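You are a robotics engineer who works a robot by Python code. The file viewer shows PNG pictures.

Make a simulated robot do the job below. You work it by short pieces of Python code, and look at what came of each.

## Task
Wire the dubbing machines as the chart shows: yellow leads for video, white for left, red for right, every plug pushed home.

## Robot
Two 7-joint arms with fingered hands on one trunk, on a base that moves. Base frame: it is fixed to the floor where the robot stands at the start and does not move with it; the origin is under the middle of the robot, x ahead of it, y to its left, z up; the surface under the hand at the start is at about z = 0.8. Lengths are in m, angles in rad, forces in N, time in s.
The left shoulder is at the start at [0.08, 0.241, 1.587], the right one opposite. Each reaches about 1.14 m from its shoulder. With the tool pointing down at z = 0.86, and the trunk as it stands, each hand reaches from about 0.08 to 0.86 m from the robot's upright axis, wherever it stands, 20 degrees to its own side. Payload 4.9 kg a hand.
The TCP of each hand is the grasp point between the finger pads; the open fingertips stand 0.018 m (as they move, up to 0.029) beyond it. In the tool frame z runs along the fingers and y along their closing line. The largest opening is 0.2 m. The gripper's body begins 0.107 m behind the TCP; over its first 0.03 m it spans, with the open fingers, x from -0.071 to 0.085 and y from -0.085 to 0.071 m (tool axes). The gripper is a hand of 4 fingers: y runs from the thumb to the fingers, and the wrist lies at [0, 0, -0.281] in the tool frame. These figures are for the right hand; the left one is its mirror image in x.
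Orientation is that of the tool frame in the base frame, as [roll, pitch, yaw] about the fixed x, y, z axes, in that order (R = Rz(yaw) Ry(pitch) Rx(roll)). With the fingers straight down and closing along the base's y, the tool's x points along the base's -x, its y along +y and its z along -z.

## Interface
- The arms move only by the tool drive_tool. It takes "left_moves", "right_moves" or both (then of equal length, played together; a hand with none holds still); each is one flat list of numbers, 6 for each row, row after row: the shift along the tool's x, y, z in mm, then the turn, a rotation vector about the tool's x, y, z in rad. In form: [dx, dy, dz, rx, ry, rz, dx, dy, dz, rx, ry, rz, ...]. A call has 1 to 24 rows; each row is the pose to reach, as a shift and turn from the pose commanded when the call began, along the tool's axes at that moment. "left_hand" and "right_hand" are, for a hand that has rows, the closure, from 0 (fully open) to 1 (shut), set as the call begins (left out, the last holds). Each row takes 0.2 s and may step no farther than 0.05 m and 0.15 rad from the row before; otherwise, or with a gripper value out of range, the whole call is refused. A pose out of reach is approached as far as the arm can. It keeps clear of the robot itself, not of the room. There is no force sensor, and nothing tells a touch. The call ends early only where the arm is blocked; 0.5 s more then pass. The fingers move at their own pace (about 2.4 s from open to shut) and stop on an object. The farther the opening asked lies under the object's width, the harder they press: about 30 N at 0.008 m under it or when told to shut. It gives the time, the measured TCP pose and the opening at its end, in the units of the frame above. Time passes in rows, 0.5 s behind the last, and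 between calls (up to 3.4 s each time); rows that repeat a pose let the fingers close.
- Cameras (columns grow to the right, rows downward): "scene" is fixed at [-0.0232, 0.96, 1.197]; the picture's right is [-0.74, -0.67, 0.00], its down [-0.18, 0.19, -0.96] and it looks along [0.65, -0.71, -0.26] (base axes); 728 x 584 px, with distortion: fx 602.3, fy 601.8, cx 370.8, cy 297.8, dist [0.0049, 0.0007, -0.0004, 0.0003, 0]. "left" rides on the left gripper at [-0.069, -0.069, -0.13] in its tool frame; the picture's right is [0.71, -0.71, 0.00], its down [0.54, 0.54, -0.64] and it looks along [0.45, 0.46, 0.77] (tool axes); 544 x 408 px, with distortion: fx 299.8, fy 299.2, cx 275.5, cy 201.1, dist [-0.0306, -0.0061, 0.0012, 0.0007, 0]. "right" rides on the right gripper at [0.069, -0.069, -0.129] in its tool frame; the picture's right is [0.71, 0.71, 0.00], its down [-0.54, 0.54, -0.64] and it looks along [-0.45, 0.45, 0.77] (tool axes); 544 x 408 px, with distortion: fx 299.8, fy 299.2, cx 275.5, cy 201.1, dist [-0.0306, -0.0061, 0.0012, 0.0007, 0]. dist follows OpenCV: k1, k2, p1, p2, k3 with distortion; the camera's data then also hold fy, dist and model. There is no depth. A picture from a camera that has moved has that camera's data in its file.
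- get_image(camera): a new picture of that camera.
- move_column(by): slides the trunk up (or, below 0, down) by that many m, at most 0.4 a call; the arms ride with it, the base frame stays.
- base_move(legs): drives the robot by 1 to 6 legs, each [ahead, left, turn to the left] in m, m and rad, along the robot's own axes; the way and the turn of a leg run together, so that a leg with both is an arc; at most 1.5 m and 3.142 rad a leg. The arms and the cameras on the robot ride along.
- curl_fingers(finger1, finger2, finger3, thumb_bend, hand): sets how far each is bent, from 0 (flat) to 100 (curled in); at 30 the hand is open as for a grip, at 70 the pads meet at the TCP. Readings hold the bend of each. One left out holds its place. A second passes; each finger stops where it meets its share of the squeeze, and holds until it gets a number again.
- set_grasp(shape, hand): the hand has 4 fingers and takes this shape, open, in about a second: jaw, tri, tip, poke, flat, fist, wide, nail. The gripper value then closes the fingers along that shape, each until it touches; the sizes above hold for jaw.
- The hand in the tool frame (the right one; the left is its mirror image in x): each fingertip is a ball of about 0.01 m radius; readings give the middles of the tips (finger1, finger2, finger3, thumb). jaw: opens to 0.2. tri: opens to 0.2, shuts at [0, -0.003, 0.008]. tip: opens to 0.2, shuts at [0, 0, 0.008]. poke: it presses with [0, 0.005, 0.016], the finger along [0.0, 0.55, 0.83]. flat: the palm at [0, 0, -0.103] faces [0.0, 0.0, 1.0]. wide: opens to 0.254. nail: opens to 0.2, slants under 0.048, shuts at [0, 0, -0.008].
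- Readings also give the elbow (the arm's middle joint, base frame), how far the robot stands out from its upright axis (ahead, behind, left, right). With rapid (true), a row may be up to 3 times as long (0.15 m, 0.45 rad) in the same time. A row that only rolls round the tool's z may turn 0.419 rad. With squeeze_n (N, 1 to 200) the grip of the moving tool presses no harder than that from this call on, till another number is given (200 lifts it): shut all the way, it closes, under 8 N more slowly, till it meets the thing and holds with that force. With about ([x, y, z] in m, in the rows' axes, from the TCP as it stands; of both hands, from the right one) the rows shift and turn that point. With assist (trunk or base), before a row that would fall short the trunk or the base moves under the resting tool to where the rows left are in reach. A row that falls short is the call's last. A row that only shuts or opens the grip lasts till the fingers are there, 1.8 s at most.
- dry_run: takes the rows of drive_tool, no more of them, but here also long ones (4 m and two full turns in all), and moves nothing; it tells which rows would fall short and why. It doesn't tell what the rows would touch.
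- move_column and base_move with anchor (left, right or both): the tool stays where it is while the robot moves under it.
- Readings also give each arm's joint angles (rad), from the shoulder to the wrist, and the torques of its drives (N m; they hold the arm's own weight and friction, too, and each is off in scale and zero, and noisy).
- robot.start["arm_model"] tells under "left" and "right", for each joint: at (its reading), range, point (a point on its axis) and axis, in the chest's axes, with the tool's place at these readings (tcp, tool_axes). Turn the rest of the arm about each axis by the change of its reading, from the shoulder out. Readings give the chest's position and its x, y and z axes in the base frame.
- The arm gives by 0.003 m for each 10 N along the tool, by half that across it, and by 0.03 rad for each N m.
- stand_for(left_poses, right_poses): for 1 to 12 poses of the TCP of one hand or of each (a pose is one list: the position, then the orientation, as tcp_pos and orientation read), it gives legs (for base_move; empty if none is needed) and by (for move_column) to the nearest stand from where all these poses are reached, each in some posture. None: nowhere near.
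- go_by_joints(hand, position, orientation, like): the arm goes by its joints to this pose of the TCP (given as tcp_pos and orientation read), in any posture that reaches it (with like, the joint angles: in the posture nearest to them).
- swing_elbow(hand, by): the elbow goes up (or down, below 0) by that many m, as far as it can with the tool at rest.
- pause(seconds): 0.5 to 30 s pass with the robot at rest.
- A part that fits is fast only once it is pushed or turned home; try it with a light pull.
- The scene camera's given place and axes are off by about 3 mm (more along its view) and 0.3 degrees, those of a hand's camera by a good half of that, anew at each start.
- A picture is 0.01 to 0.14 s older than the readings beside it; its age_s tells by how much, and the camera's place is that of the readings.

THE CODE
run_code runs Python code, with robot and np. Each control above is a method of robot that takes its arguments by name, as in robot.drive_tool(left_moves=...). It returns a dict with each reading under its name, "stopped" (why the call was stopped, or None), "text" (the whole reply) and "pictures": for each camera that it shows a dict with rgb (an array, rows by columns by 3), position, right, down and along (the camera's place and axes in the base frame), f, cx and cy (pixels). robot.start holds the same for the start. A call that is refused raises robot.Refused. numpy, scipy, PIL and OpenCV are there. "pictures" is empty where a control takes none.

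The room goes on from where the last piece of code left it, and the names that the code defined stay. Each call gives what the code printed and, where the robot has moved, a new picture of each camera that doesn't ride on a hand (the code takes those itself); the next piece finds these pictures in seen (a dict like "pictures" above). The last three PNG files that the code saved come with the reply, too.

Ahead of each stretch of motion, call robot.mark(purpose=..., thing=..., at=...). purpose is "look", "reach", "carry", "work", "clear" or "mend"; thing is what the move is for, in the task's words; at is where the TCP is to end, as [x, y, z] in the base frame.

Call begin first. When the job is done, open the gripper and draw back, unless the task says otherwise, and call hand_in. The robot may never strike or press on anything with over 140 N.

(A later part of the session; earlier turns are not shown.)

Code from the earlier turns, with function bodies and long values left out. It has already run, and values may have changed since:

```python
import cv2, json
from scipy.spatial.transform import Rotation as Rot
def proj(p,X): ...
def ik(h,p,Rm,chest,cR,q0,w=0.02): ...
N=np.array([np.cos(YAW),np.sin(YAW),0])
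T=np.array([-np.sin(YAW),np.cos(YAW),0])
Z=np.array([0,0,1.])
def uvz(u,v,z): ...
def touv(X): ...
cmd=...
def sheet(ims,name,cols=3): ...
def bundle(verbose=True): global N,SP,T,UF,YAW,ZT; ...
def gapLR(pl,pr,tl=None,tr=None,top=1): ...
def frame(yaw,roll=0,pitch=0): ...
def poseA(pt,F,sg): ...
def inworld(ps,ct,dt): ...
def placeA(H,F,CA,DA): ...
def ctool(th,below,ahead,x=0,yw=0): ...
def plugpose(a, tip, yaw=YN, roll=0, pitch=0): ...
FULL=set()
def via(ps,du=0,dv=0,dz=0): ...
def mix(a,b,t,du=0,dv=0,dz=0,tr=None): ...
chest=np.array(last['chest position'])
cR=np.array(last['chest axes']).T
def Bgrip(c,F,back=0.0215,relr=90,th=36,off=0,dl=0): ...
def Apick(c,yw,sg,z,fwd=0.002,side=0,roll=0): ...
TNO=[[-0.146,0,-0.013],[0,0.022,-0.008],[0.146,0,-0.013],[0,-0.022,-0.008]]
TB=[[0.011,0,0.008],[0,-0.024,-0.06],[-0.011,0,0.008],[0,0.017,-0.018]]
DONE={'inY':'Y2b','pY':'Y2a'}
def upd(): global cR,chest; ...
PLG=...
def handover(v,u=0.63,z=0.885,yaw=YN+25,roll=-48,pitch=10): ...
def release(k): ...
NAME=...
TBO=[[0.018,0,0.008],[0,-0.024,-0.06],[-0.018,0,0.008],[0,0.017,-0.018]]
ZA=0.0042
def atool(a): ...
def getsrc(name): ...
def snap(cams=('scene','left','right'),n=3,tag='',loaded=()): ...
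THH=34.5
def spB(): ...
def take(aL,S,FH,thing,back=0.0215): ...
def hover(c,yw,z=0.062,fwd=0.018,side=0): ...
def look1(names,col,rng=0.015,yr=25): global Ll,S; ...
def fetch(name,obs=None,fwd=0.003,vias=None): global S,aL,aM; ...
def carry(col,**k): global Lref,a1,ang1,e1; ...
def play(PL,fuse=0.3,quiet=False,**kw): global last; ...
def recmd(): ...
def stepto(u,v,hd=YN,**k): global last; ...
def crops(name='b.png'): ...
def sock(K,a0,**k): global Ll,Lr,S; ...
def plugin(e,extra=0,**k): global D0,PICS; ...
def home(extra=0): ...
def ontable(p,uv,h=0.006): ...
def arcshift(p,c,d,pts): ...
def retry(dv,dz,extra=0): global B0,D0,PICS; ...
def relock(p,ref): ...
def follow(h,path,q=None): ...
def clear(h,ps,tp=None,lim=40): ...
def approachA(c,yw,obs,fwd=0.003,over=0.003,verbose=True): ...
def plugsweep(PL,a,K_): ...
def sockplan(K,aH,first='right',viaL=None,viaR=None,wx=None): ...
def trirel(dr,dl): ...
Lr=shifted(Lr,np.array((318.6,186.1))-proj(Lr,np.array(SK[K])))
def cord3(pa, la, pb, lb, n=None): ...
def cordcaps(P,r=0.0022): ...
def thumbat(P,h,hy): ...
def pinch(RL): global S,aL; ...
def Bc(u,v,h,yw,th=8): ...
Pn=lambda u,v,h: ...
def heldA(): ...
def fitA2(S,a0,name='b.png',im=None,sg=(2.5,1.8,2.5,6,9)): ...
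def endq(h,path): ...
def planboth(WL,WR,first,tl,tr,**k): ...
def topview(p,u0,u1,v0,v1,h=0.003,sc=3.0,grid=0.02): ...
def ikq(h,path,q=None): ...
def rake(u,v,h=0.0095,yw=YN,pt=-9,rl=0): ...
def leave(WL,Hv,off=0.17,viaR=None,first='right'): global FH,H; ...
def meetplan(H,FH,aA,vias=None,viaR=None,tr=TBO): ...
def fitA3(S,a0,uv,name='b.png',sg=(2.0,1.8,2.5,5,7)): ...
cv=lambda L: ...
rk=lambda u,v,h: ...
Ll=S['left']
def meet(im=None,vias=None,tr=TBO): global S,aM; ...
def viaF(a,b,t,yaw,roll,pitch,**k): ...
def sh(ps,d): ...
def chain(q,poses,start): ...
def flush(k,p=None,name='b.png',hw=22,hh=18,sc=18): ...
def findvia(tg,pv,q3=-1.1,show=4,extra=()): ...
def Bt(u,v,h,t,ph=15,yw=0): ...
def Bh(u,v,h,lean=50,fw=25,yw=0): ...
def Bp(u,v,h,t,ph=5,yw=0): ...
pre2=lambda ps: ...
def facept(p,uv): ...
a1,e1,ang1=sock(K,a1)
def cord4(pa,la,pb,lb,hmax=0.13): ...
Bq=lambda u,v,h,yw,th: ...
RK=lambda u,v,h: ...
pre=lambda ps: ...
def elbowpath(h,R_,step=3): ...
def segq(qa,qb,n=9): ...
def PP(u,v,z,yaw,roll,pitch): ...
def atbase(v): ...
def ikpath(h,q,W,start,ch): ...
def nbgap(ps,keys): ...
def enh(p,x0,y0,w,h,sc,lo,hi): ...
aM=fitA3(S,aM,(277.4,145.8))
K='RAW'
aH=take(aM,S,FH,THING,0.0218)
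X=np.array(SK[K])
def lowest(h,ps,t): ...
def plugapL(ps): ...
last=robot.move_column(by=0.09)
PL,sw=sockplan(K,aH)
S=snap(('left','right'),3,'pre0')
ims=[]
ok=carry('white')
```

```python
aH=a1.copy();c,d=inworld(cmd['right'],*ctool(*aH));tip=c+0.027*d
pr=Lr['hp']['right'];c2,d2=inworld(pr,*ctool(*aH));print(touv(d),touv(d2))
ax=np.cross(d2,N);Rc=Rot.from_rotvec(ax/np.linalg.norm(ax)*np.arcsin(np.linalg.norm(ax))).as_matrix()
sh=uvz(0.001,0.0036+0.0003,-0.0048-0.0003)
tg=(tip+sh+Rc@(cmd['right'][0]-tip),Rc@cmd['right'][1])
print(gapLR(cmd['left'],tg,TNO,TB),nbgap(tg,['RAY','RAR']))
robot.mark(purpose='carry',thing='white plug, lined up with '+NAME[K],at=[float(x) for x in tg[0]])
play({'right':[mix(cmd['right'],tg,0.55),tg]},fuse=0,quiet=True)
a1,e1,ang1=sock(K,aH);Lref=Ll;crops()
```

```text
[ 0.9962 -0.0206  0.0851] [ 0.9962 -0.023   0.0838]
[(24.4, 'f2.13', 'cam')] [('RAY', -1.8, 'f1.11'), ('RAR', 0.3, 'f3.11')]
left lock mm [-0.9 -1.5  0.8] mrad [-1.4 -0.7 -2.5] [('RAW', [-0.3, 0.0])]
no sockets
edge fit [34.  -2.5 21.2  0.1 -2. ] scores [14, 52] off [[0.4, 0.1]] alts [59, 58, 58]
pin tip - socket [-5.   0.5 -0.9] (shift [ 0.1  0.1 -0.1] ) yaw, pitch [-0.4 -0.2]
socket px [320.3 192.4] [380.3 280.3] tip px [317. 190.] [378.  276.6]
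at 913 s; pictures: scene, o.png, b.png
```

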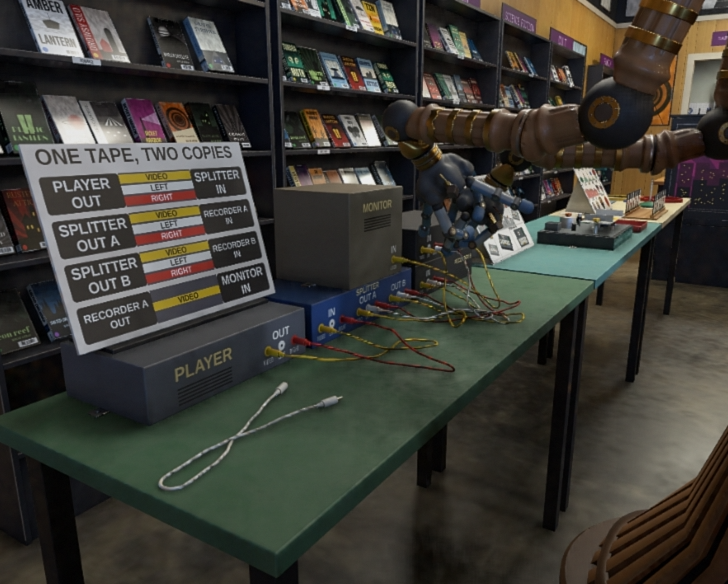

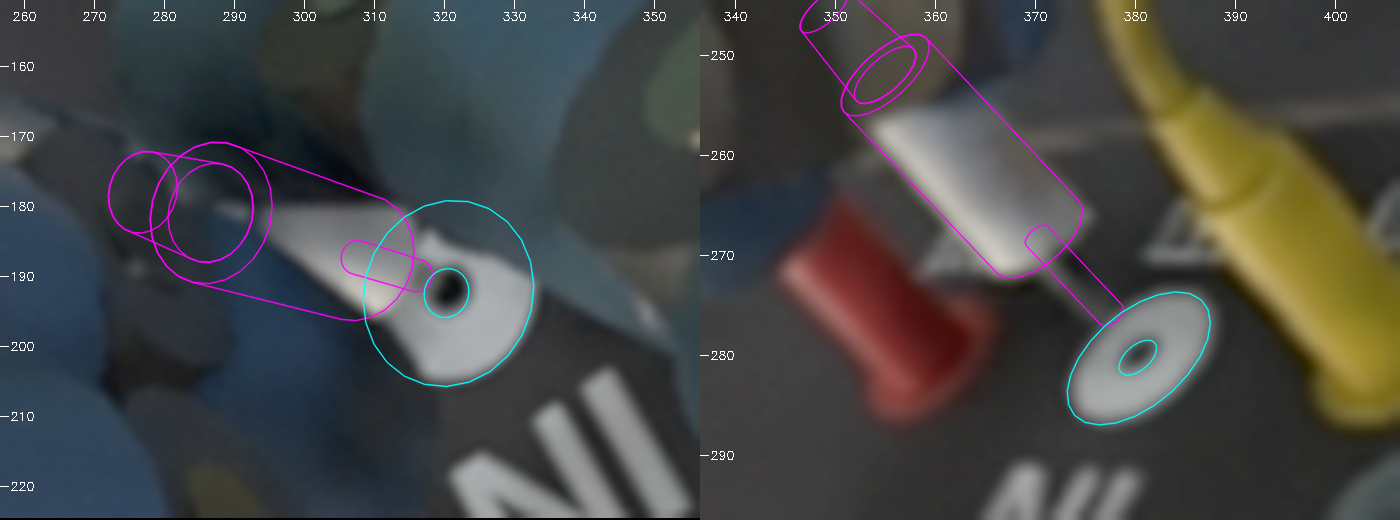

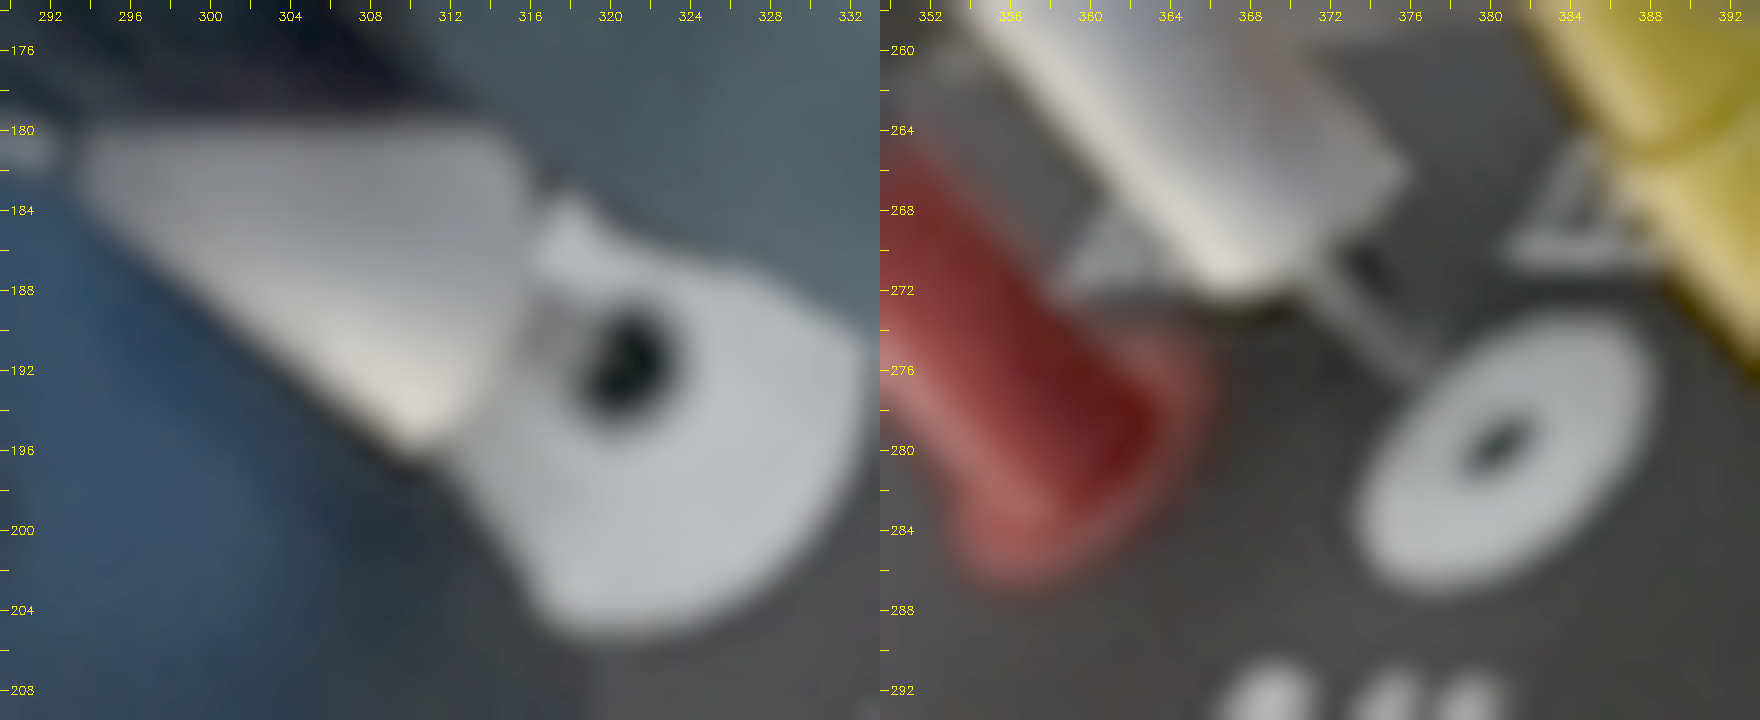

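```python
et=trirel((-2.9,-1.6),(-2.6,-3.9));e=(0.5*(np.array(et)+np.array(e1))+[-0.1,0.8,-0.6]);print(e)
ok=plugin(e);print(ok);flush(K)
```

```text
tip - socket [-5.8  0.7 -0.1] res [-0.  -0.2 -0.2  0.3]
[-5.5133  1.3986 -1.1183]
force [ 3.8  0.1 -0.7] tips from socket [-44.5  -0.8  -2.1] bent -1.4 apart 21.5
[shift 0.1 -0.1] gap 10.0 yaw 0.1 pitch 1.1 scores [36, 35, 38, 38, 36, 34, 35, 37, 37, 42, 46, 47, 46, 43, 39, 33, 21] hole grey 44
top 28.8 give [-5.4  1.4 -4.4] force [16.  -0.7 -0.8] tips from socket [-31.5   0.1  -1.9] bent -6.9 apart 20.1
[shift 0.6 0.0] tips 31.5, home at 34.5
force [-7.4 -0.5  0.7] tips from socket [-33.4  -1.4  -2.6] bent 3.1 apart 20.3
[shift -0.6 0.1] HOME, see picture
True
at 917 s; pictures: scene, o.png, b.png
```

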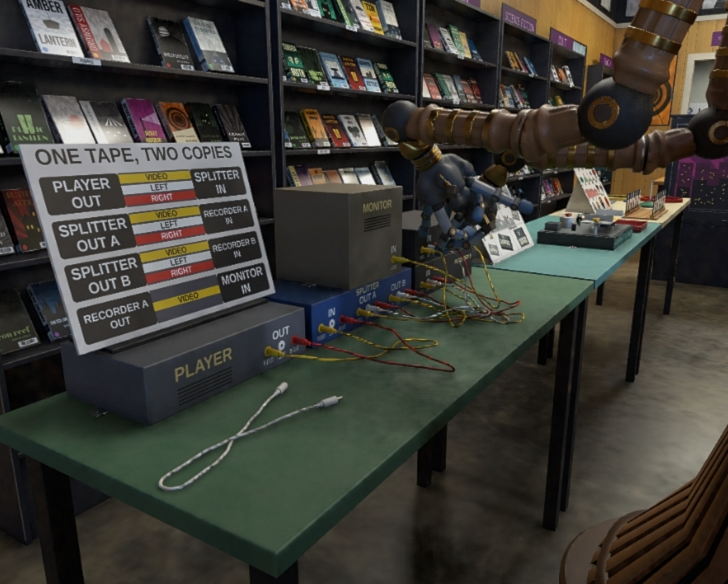

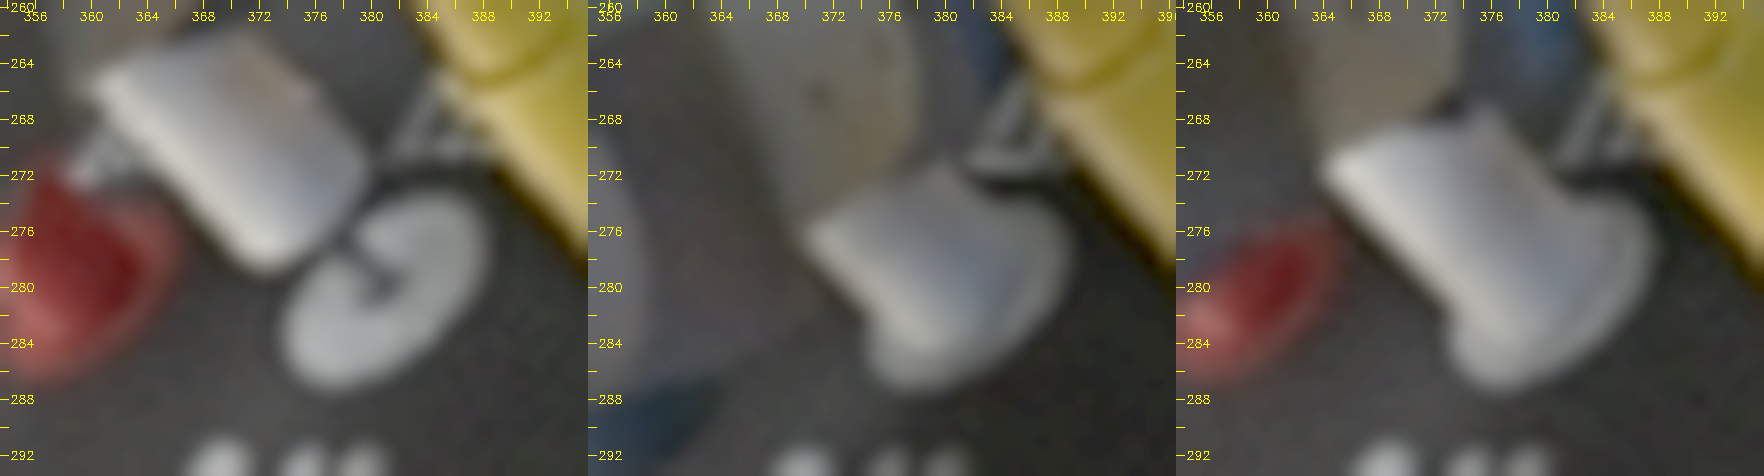

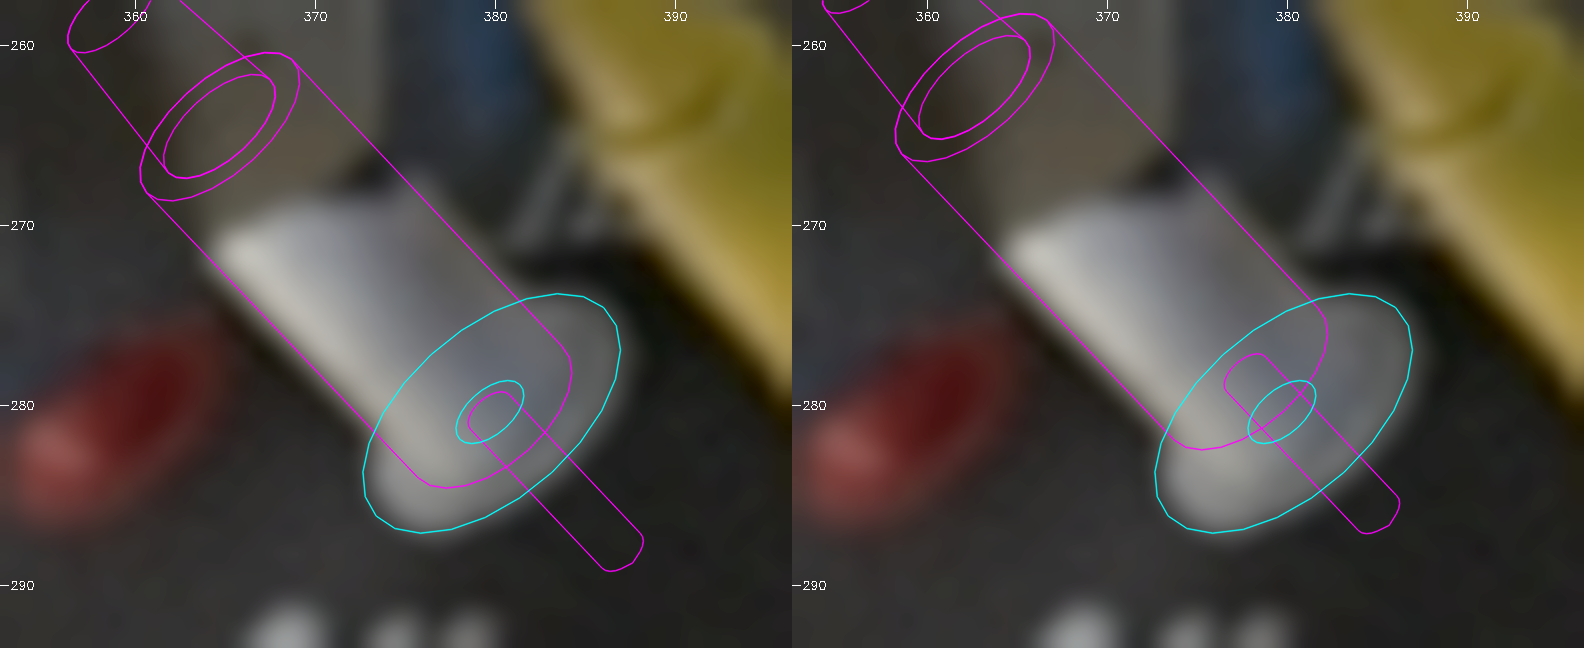

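```python
FULL.add(K);DONE[K]='W2a'
Ss=snap(('scene',),4,'s')['scene'];sheet([topview(Ss,0.46,0.84,-0.04,0.6,sc=2.1,grid=0.04)],'b.png')
PLG['W1b']=(uvz(0.648,0.26,ZT+0.006),-92)
upd();ch0=chest.copy();q0=np.array(last['left_joint angles']);c0=cmd['left']
for bv in(0.12,0.17,0.22):
    d_=(touv(chest)[1]-bv)*T+0.09*Z
    hv=hover(*PLG['W1b'],z=0.07,fwd=0.03,side=0.0);hv0=(hv[0]+d_,hv[1])
    q,s=ikpath('left',q0,[mix(c0,hv0,0.45,tr=0.5,dz=0.02,du=-0.01),hv0],c0,chest);print(bv,np.round(q,2),s)
    g_=Apick(*PLG['W1b'],1,ZA,0.003);g0=(g_[0]+d_,g_[1]);q,s=ikpath('left',q,[g0],hv0,chest);print('  pick',np.round(q,2),s)
    Hh,Fh=handover(0.27,0.60);a_=placeA(Hh+d_,Fh,*atool(np.array([-4,-1.5,-2.5,0,0.])));q,s=ikpath('left',q,[mix(g0,a_,0.42,dz=0.022,tr=0.25),a_],g0,chest);print('  meet',np.round(q,2),s)
    b_=Bgrip(Hh+d_,Fh,relr=100,th=THH);print('  right',np.round(ik('right',b_[0],b_[1],chest,cR,np.array([0.18,-0.33,-0.24,1.74,1.11,-1.09,-0.5]))[0],2))
```

```text
0.12 [ 0.62  0.11 -0.97  1.67  0.09 -1.74 -2.98] n15 E0 j6[-1.99 -1.74] j2[0.10 0.29] j7[-2.98 -1.53] j1max 0.62
  pick [ 0.86  0.16 -1.23  1.52  0.15 -1.57 -2.98] n3 E0 j6[-1.68 -1.57] j2[0.12 0.16] j7[-2.98 -2.98] j1max 0.86
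  meet [ 1.37 -0.45 -0.7   1.83  0.56 -1.59 -1.94] n19 E0 j6[-1.73 -1.59] j2[-0.45 0.14] j7[-2.94 -1.94] j1max 1.37
  right [ 0.13 -0.24 -0.39  1.59  1.11 -0.93 -0.51]
0.17 [ 0.03  0.11 -0.44  1.63  0.05 -1.73 -2.93] n15 E0 j6[-1.99 -1.73] j2[0.11 0.29] j7[-2.93 -1.52] j1max 0.03
  pick [ 0.14  0.11 -0.51  1.48  0.05 -1.57 -2.98] n3 E0 j6[-1.68 -1.57] j2[0.10 0.11] j7[-2.98 -2.95] j1max 0.14
  meet [ 0.52 -0.33 -0.28  1.85  0.74 -1.29 -1.6 ] n19 E0 j6[-1.70 -1.29] j2[-0.33 0.10] j7[-2.93 -1.60] j1max 0.52
  right [ 0.16 -0.26 -0.29  1.62  1.13 -1.04 -0.56]
0.22 [-0.03  0.16 -0.49  1.58  0.08 -1.72 -2.82] n15 E0 j6[-1.97 -1.72] j2[0.16 0.30] j7[-2.82 -1.52] j1max -0.03
  pick [-0.    0.15 -0.48  1.43  0.07 -1.56 -2.88] n3 E0 j6[-1.67 -1.56] j2[0.15 0.16] j7[-2.88 -2.84] j1max -0.00
  meet [ 0.34 -0.33 -0.27  1.85  0.71 -1.17 -1.48] n19 E0 j6[-1.67 -1.17] j2[-0.33 0.14] j7[-2.83 -1.48] j1max 0.34
  right [ 0.19 -0.28 -0.2   1.63  1.15 -1.16 -0.61]
at 917 s; pictures: b.png
```

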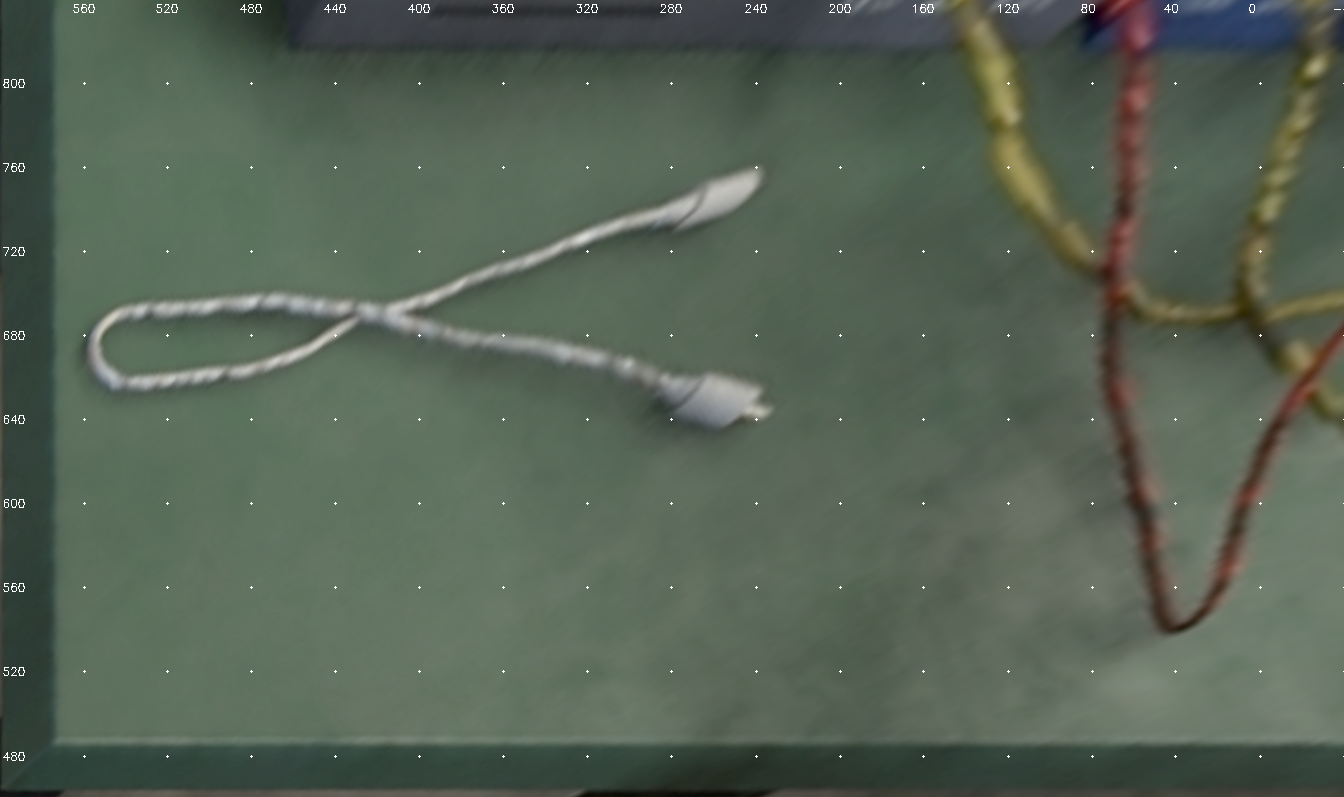

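```python
bv=0.19;PLG['W1b']=(uvz(0.648,0.26,ZT+0.006),-84);d_=(touv(chest)[1]-bv)*T+0.09*Z
hv=hover(*PLG['W1b'],z=0.07,fwd=0.025,side=0.0);hv0=(hv[0]+d_,hv[1])
Hv=handover(0.27,0.60);Hv0=(Hv[0]+d_,Hv[1])
v1=poseA(mix(c0,hv0,0.3,dz=0.012,du=-0.012)[0],frame(-25,-16,-3),1);v1=(mix(c0,hv0,0.3,dz=0.012,du=-0.012)[0],v1[1])
PL,sw=leave([v1,hv0],Hv0,off=0.27);print(sw,min(plugapL(p) for p in PL['left']));q=elbowpath('left',PL['left'],3)
print(lowest('left',hv0,TNO),lowest('right',PL['right'][-1],TBO),[clear('left',via(hv0,dv=x),TNO,70) for x in(0,0.15,0.3,0.49)],clear('left',hv,TNO,70),gapLR(hv0,PL['right'][-1],TNO,TBO))
```

```text
rows 14 lead 1 ((21.0, 'f2.10', 'cam', 0), {})
   right [ 0.41 -0.38  0.14  1.98  1.21 -1.77 -0.61] j6 max -1.04 margin 0.24
   left [-0.04  0.13 -0.4   1.6   0.05 -1.73 -2.77] j6 max -1.73 margin 0.07
((21.0, 'f2.10', 'cam', 0), {}) (56.9, 'mon', 'th.10')
    0 [-0.09  0.28 -0.05  1.36  0.67 -1.92 -1.45] [ 0.34  -0.075  1.236] 0.0
    3 [-0.1   0.23 -0.16  1.52  0.45 -1.93 -1.64] [ 0.317 -0.079  1.229] 0.0
    6 [-0.1   0.2  -0.26  1.6   0.27 -1.91 -1.94] [ 0.301 -0.082  1.224] 0.0
    9 [-0.08  0.18 -0.34  1.61  0.16 -1.85 -2.33] [ 0.291 -0.081  1.221] 0.0
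    12 [-0.05  0.14 -0.39  1.61  0.07 -1.75 -2.7 ] [ 0.275 -0.079  1.217] 0.0
    13 [-0.04  0.13 -0.4   1.6   0.05 -1.73 -2.77] [ 0.272 -0.079  1.216] 0.0
(array([ 0.623, -0.253,  0.963]), 0.952, 0.743) (array([ 0.502, -0.538,  1.056]), 1.043, 0.526) [{}, {}, {}, {}] {'table': (63.2, 'f2.14')} [(147.8, 'f3.12', 'f3.14')]
at 917 s; pictures: scene
```

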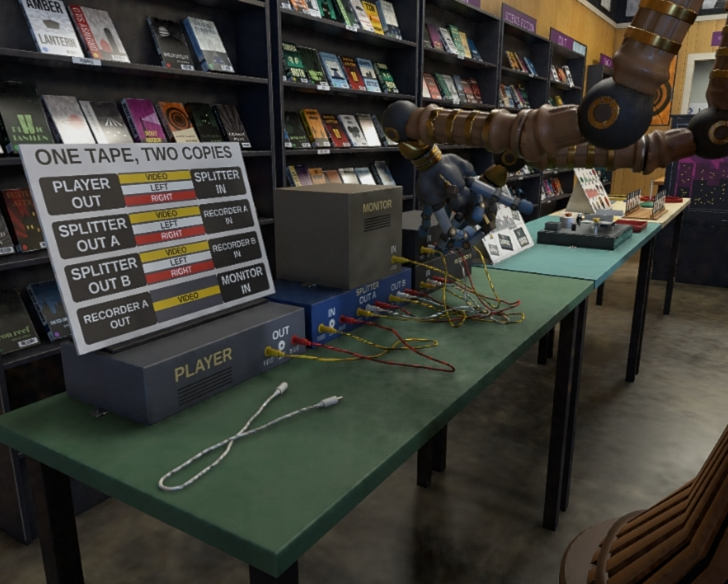

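```python
release(K);THING='white plug for Splitter IN'
robot.mark(purpose='reach',thing=THING,at=[float(x) for x in hv[0]])
play(PL,quiet=True);print(np.round(last['left_joint angles'],2))
CHK1=snap(('left','right'),4,'chk')
stepto(0.099,bv);last=robot.move_column(by=-0.09);recmd();H,FH=Hv
look1(['W1b'],'W',0.015,25);print(np.round(last['left_joint angles'],2))
sheet([cv2.resize(CHK1[c]['rgb'],None,fx=1.6,fy=1.6,interpolation=cv2.INTER_CUBIC) for c in CHK1],'b.png',2)
```

```text
right t 918.0 [67.0, 100.0, 68.0, 82.0] [[16.5, 1.0, 8.3], [0.1, -25.2, -60.3], [-16.6, 1.6, 6.6], [-0.1, 16.9, -16.9]]
[-0.04  0.13 -0.41  1.62  0.04 -1.74 -2.76]
[0.0633, 0.2074, 0.169] [0.101 0.192 1.653] None
[0.0633, 0.2074, 0.168] [0.101 0.19  1.566] None
no sockets
W1b coarse [0.6474 0.2701 0.8046] -97 0.68 fine [0.647  0.2652 0.8046] -97.4 q 0.94 seen 1.00
[-0.04  0.13 -0.4   1.61  0.04 -1.73 -2.76]
at 927 s; pictures: scene, a.png, b.png
```

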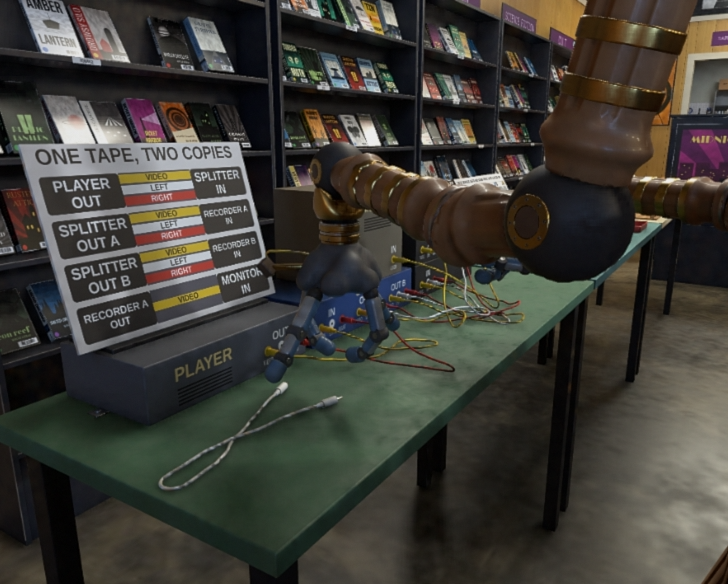

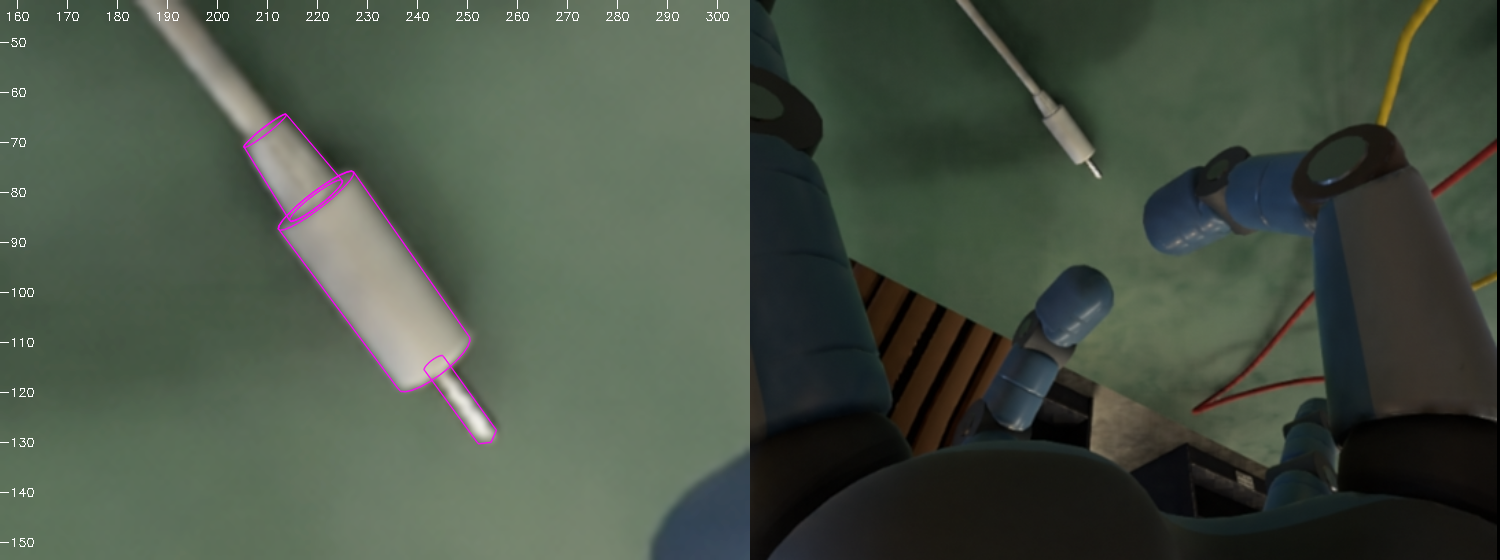

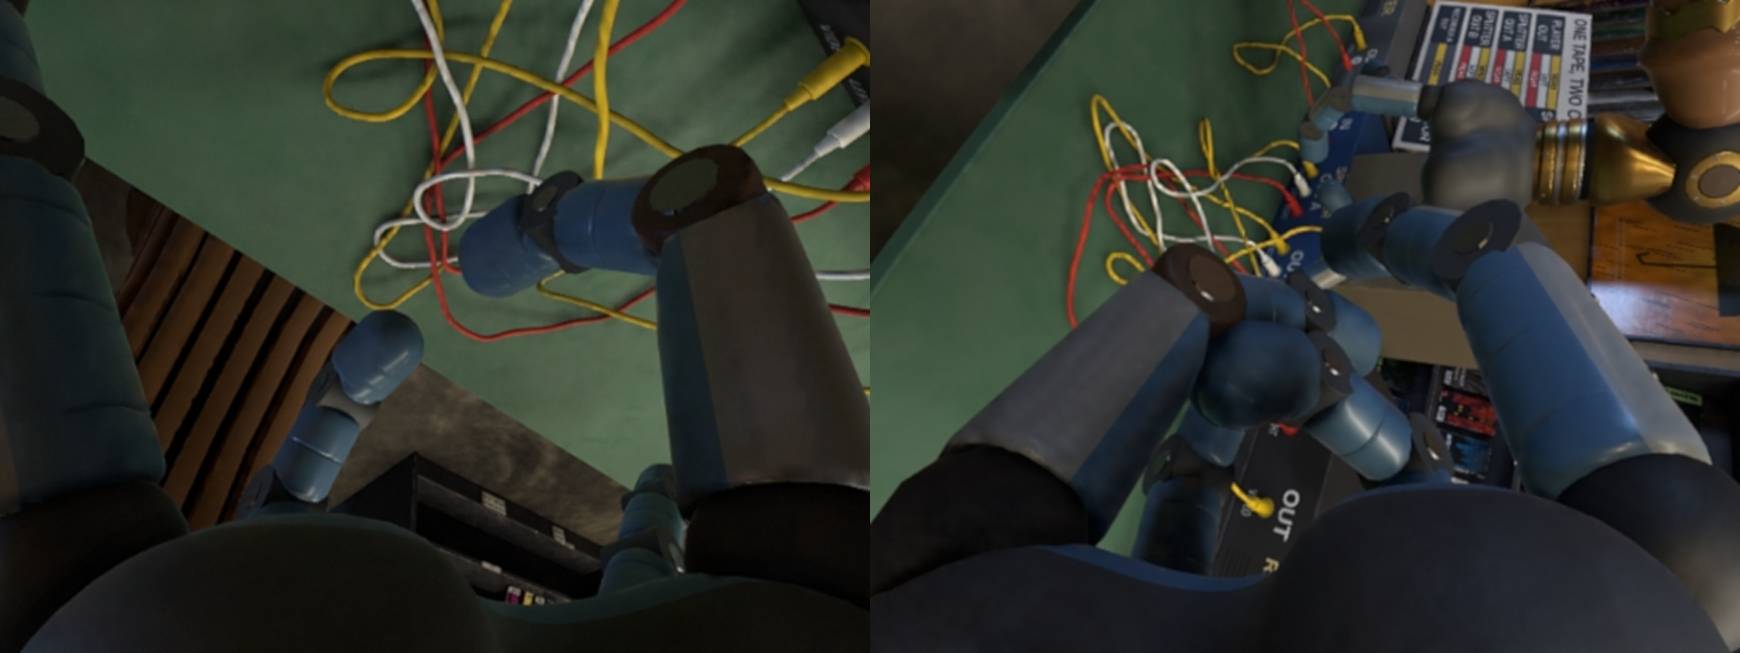

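```python
PLG['W1b']=(PLG['W1b'][0],-88)
ok=fetch('W1b',None,0.002);print(ok,np.round(last['left_joint angles'],2))
```

```text
end clear {'table': (-5.6, 'f2.14')}
left t 928.8 pinch uvz [0.6467 0.2638 0.7932] err mm [0.  0.5 1.4] q [ 0.    0.1  -0.38  1.48  0.04 -1.56 -2.9 ]
tip heights mm f2 11.9 th 10.9
POSTURE left [ 0.    0.1  -0.38  1.48  0.04 -1.57 -2.9 ]
POSTURE left [ 0.    0.08 -0.38  1.54  0.03 -1.62 -2.9 ]
spacing 25.8 t 931.1 [17.0, 75.0, 25.0, 63.0] [[-128.5, 0.1, 1.6], [-0.4, 12.5, -9.7], [117.4, 0.5, 5.9], [-0.1, -13.3, -9.7]]
edge fit [ 0.  -1.5 -2.2 -1.7 -4.3] scores [76] off [] alts [75, 73, 73]
rows 18 lead 0 ((21.0, 'f2.11', 'f1.14', 17), {})
   left [ 0.32 -0.29 -0.18  1.82  0.76 -1.29 -1.54] j6 max -1.29 margin 0.16
   right [ 0.1  -0.31 -0.14  1.68  1.16 -1.15 -0.59] j6 max -1.15 margin 0.35
t 936.0 [17.0, 75.0, 27.0, 63.0] [[-128.5, 0.1, 1.6], [1.5, 11.8, -9.6], [114.9, 0.0, 5.9], [-0.1, -13.3, -9.7]]
edge fit [-0.4 -1.4 -2.2 -0.6 -5.9] scores [39] off [] alts [38, 37, 36]
rear px [275.5 145.4]
True [ 0.32 -0.3  -0.18  1.84  0.76 -1.29 -1.55]
at 936 s; pictures: scene, a.png, b.png
```

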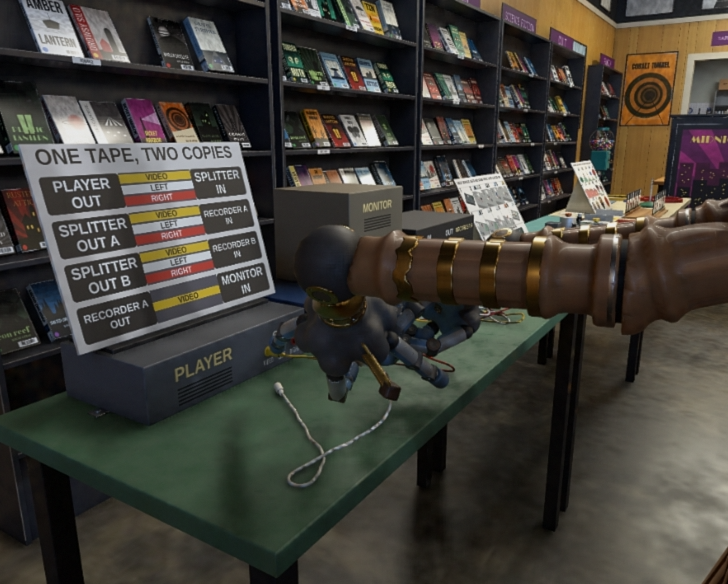

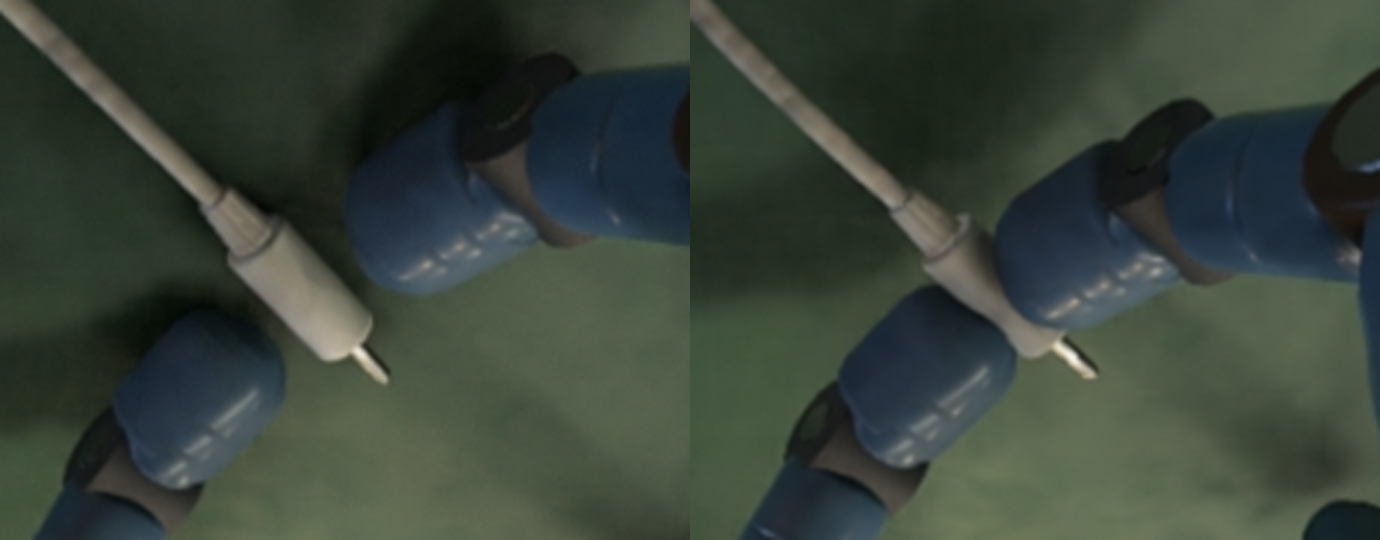

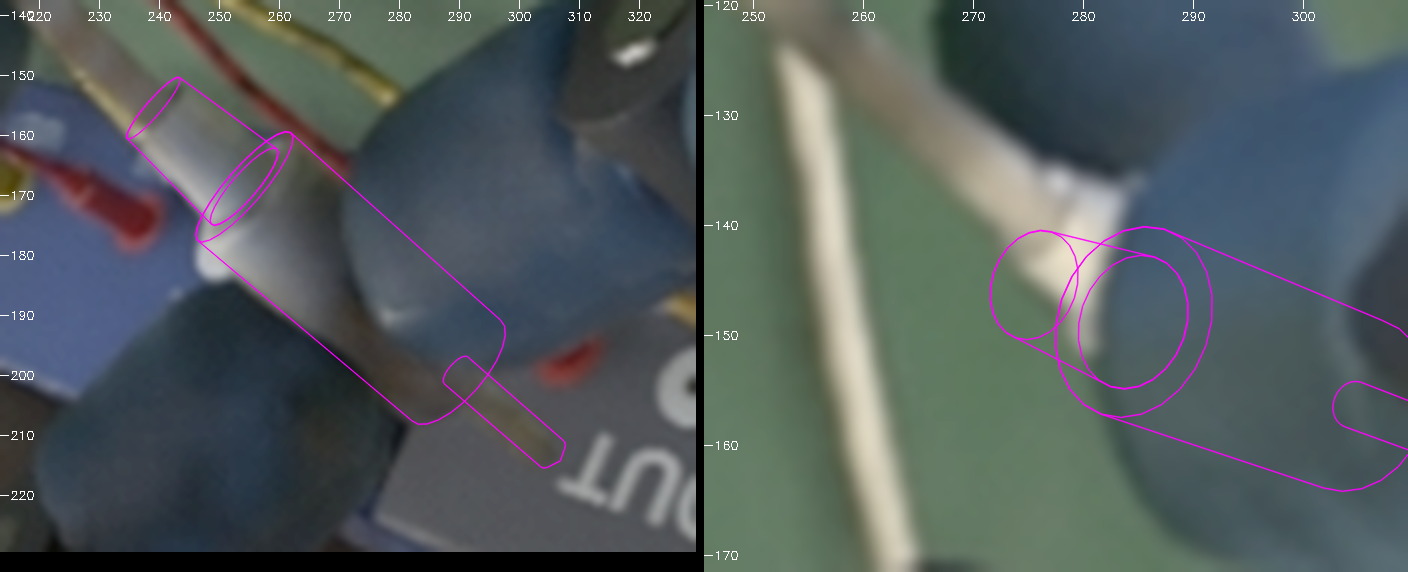

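```python
aM=fitA3(S,aM,(276.3,139.7));print(aM)
K='inW';aH=take(aM,S,FH,THING,0.0218);print(aH)
Ss=snap(('scene',),3,'s')['scene'];sheet([topview(Ss,0.46,0.84,0.08,0.6,sc=2.3,grid=0.04)],'c.png')
print(np.round(last['left_joint angles'],2),np.round(last['right_joint angles'],2))
```

```text
edge fit [-0.8 -2.3 -3.7  1.8 -1.7] scores [38] off [] alts [18, 18, 16, 7]
rear px [276.9 139.9]
[-0.8357 -2.257  -3.6834  1.8028 -1.7099]
3 [(3.3, 'f2.13', 'th.14'), (5.3, 'th.14', 'f1.14'), (5.5, 'th.14', 'f3.14')]
right t 938.2 [70.0, 100.0, 70.0, 84.0] [[11.0, -1.4, 6.8], [-0.2, -23.9, -59.6], [-11.1, -0.3, 8.2], [-0.3, 17.3, -18.1]]
B spacing 22.2
B spacing 21.9
edge fit [30.3  1.1 20.9 -0.2  1. ] scores [26, 52] off [[-0.2, 0.6]] alts [82, 81, 80, 79, 76]
[30.2943  1.0615 20.9041 -0.1931  1.0157]
[ 0.34 -0.31 -0.11  1.92  0.78 -1.4  -1.56] [ 0.1  -0.31 -0.22  1.64  1.18 -0.98 -0.58]
at 940 s; pictures: scene, b.png, a.png, c.png
```

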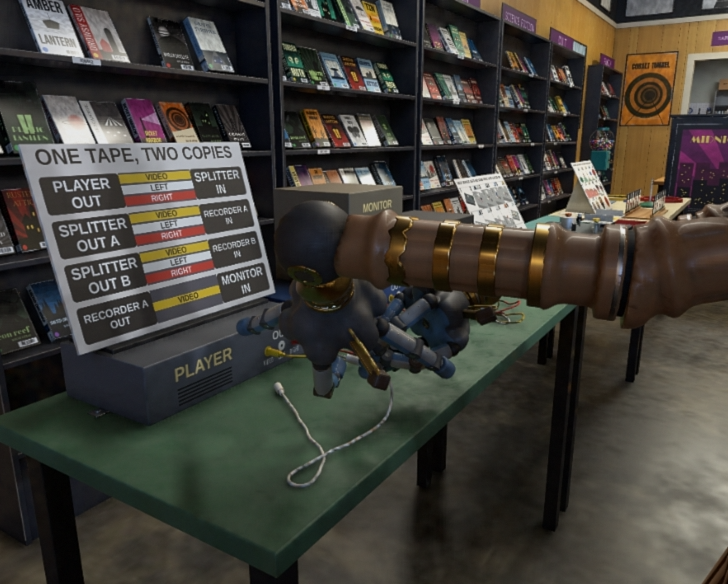

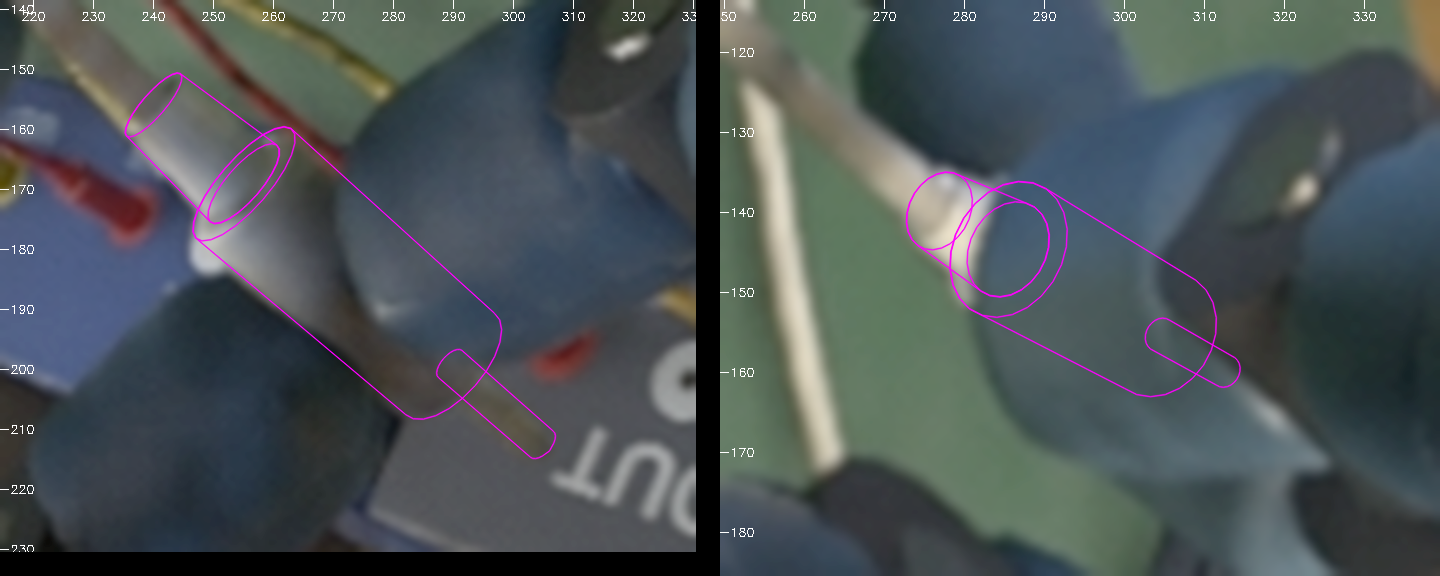

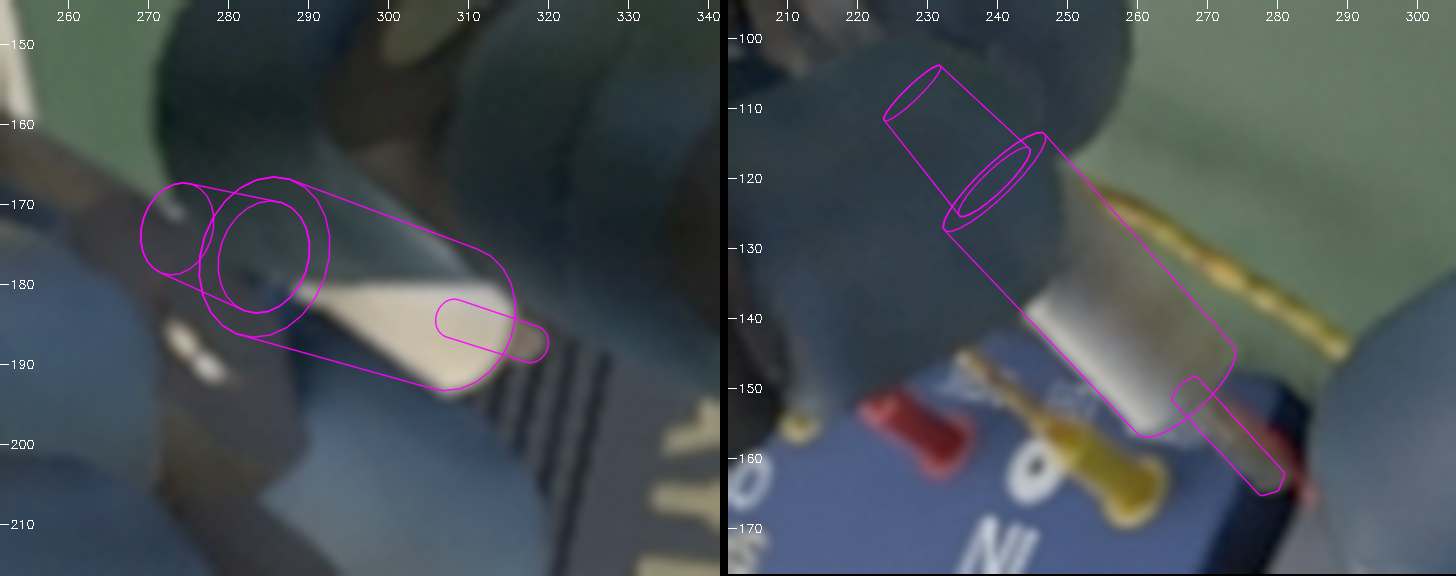

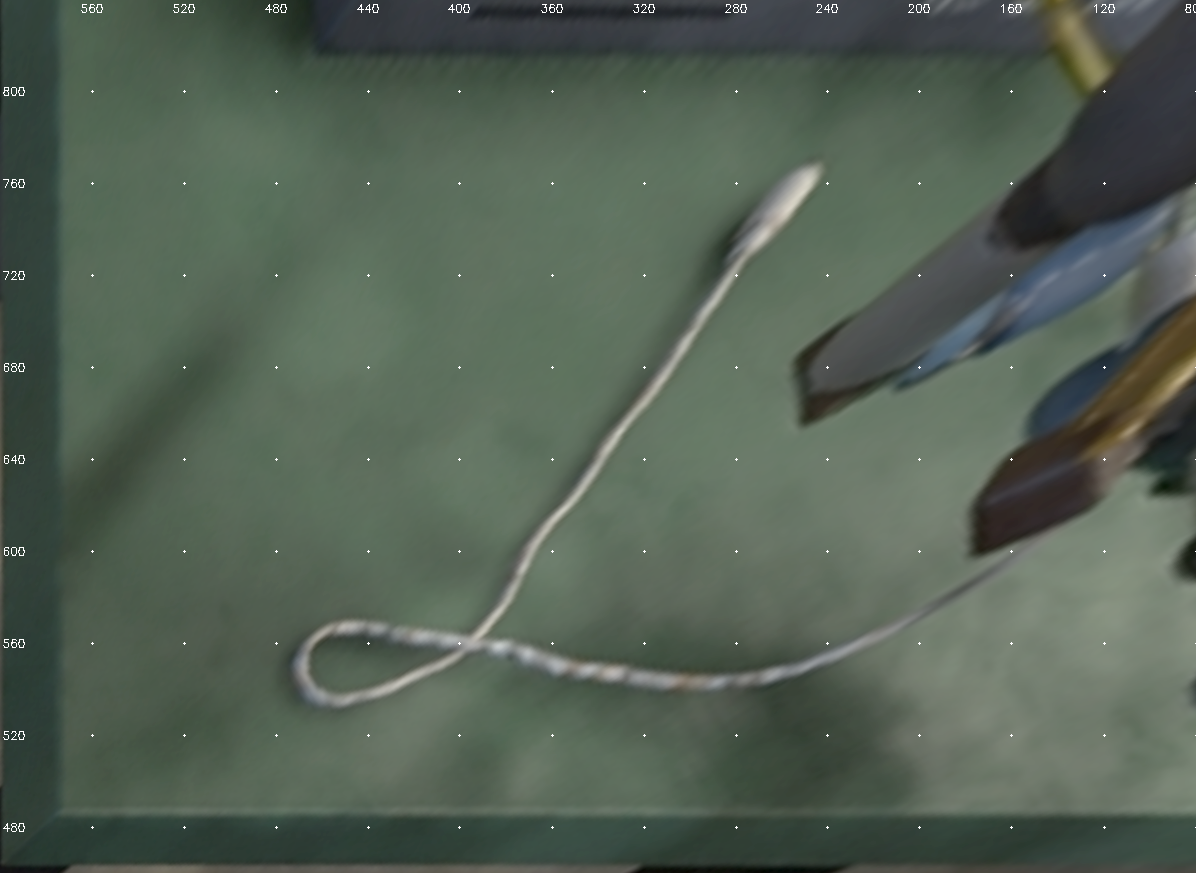

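```python
upd();cL_=cmd['left'];cR_=cmd['right']
pk=(cL_[0]+uvz(-0.0,0.21,0.02),poseA(np.zeros(3),frame(20,-28,5),1)[1])
A1=PP(0.59,0.275,1.02,26,52,18);A2=PP(0.59,0.32,1.24,30,54,34);A3=PP(0.595,0.325,1.385,32,55,42);A4=PP(0.60,0.21,1.33,32,52,38);A5=PP(0.615,0.10,1.17,26,42,22)
PL,sw=planboth([pk],[A1,A2,A3,A4,A5],'left',TNO,TB,gap=28,v=0.04,w=0.12);print(sw)
q=elbowpath('right',PL['right'],3);q=elbowpath('left',PL['left'],3)
print([round(float(touv(p[0])[1]),2) for p in PL['left']],[round(float(p[0][2]),2) for p in PL['right']])
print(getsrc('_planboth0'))
```

```text
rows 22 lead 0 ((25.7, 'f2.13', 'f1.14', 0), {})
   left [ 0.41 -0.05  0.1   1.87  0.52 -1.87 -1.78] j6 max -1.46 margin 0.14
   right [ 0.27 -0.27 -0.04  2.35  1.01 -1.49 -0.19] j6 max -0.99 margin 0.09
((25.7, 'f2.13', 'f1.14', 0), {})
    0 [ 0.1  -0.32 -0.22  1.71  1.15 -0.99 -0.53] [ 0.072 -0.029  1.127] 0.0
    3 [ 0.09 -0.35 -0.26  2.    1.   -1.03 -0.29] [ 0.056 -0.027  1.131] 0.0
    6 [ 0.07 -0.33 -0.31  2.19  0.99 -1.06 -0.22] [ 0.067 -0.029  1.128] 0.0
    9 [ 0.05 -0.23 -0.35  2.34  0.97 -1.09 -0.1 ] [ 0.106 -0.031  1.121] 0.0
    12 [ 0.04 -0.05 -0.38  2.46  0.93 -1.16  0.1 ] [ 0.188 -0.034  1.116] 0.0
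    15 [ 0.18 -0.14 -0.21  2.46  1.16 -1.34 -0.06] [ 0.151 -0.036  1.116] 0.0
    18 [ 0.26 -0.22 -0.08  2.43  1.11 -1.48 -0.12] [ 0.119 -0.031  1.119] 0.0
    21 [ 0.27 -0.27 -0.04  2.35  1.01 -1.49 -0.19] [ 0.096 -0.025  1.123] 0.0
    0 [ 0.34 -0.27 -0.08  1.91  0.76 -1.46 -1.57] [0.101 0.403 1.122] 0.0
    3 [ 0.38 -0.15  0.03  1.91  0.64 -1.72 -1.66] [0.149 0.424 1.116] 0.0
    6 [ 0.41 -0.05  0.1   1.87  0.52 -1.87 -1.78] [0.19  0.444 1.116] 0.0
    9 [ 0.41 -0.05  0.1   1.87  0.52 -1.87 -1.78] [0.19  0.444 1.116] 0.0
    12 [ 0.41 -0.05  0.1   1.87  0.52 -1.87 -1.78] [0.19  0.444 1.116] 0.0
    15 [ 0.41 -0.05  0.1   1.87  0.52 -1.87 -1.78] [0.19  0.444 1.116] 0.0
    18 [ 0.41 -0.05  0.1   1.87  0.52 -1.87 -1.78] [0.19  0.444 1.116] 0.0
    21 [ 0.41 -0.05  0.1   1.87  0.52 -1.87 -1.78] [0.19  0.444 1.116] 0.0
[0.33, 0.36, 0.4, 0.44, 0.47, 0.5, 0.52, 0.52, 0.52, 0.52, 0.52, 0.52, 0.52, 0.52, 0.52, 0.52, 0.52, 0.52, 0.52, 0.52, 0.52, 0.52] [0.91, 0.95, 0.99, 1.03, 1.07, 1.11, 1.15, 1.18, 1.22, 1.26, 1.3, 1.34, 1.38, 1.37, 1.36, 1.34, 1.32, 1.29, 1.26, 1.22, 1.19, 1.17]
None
at 940 s; pictures: scene
```

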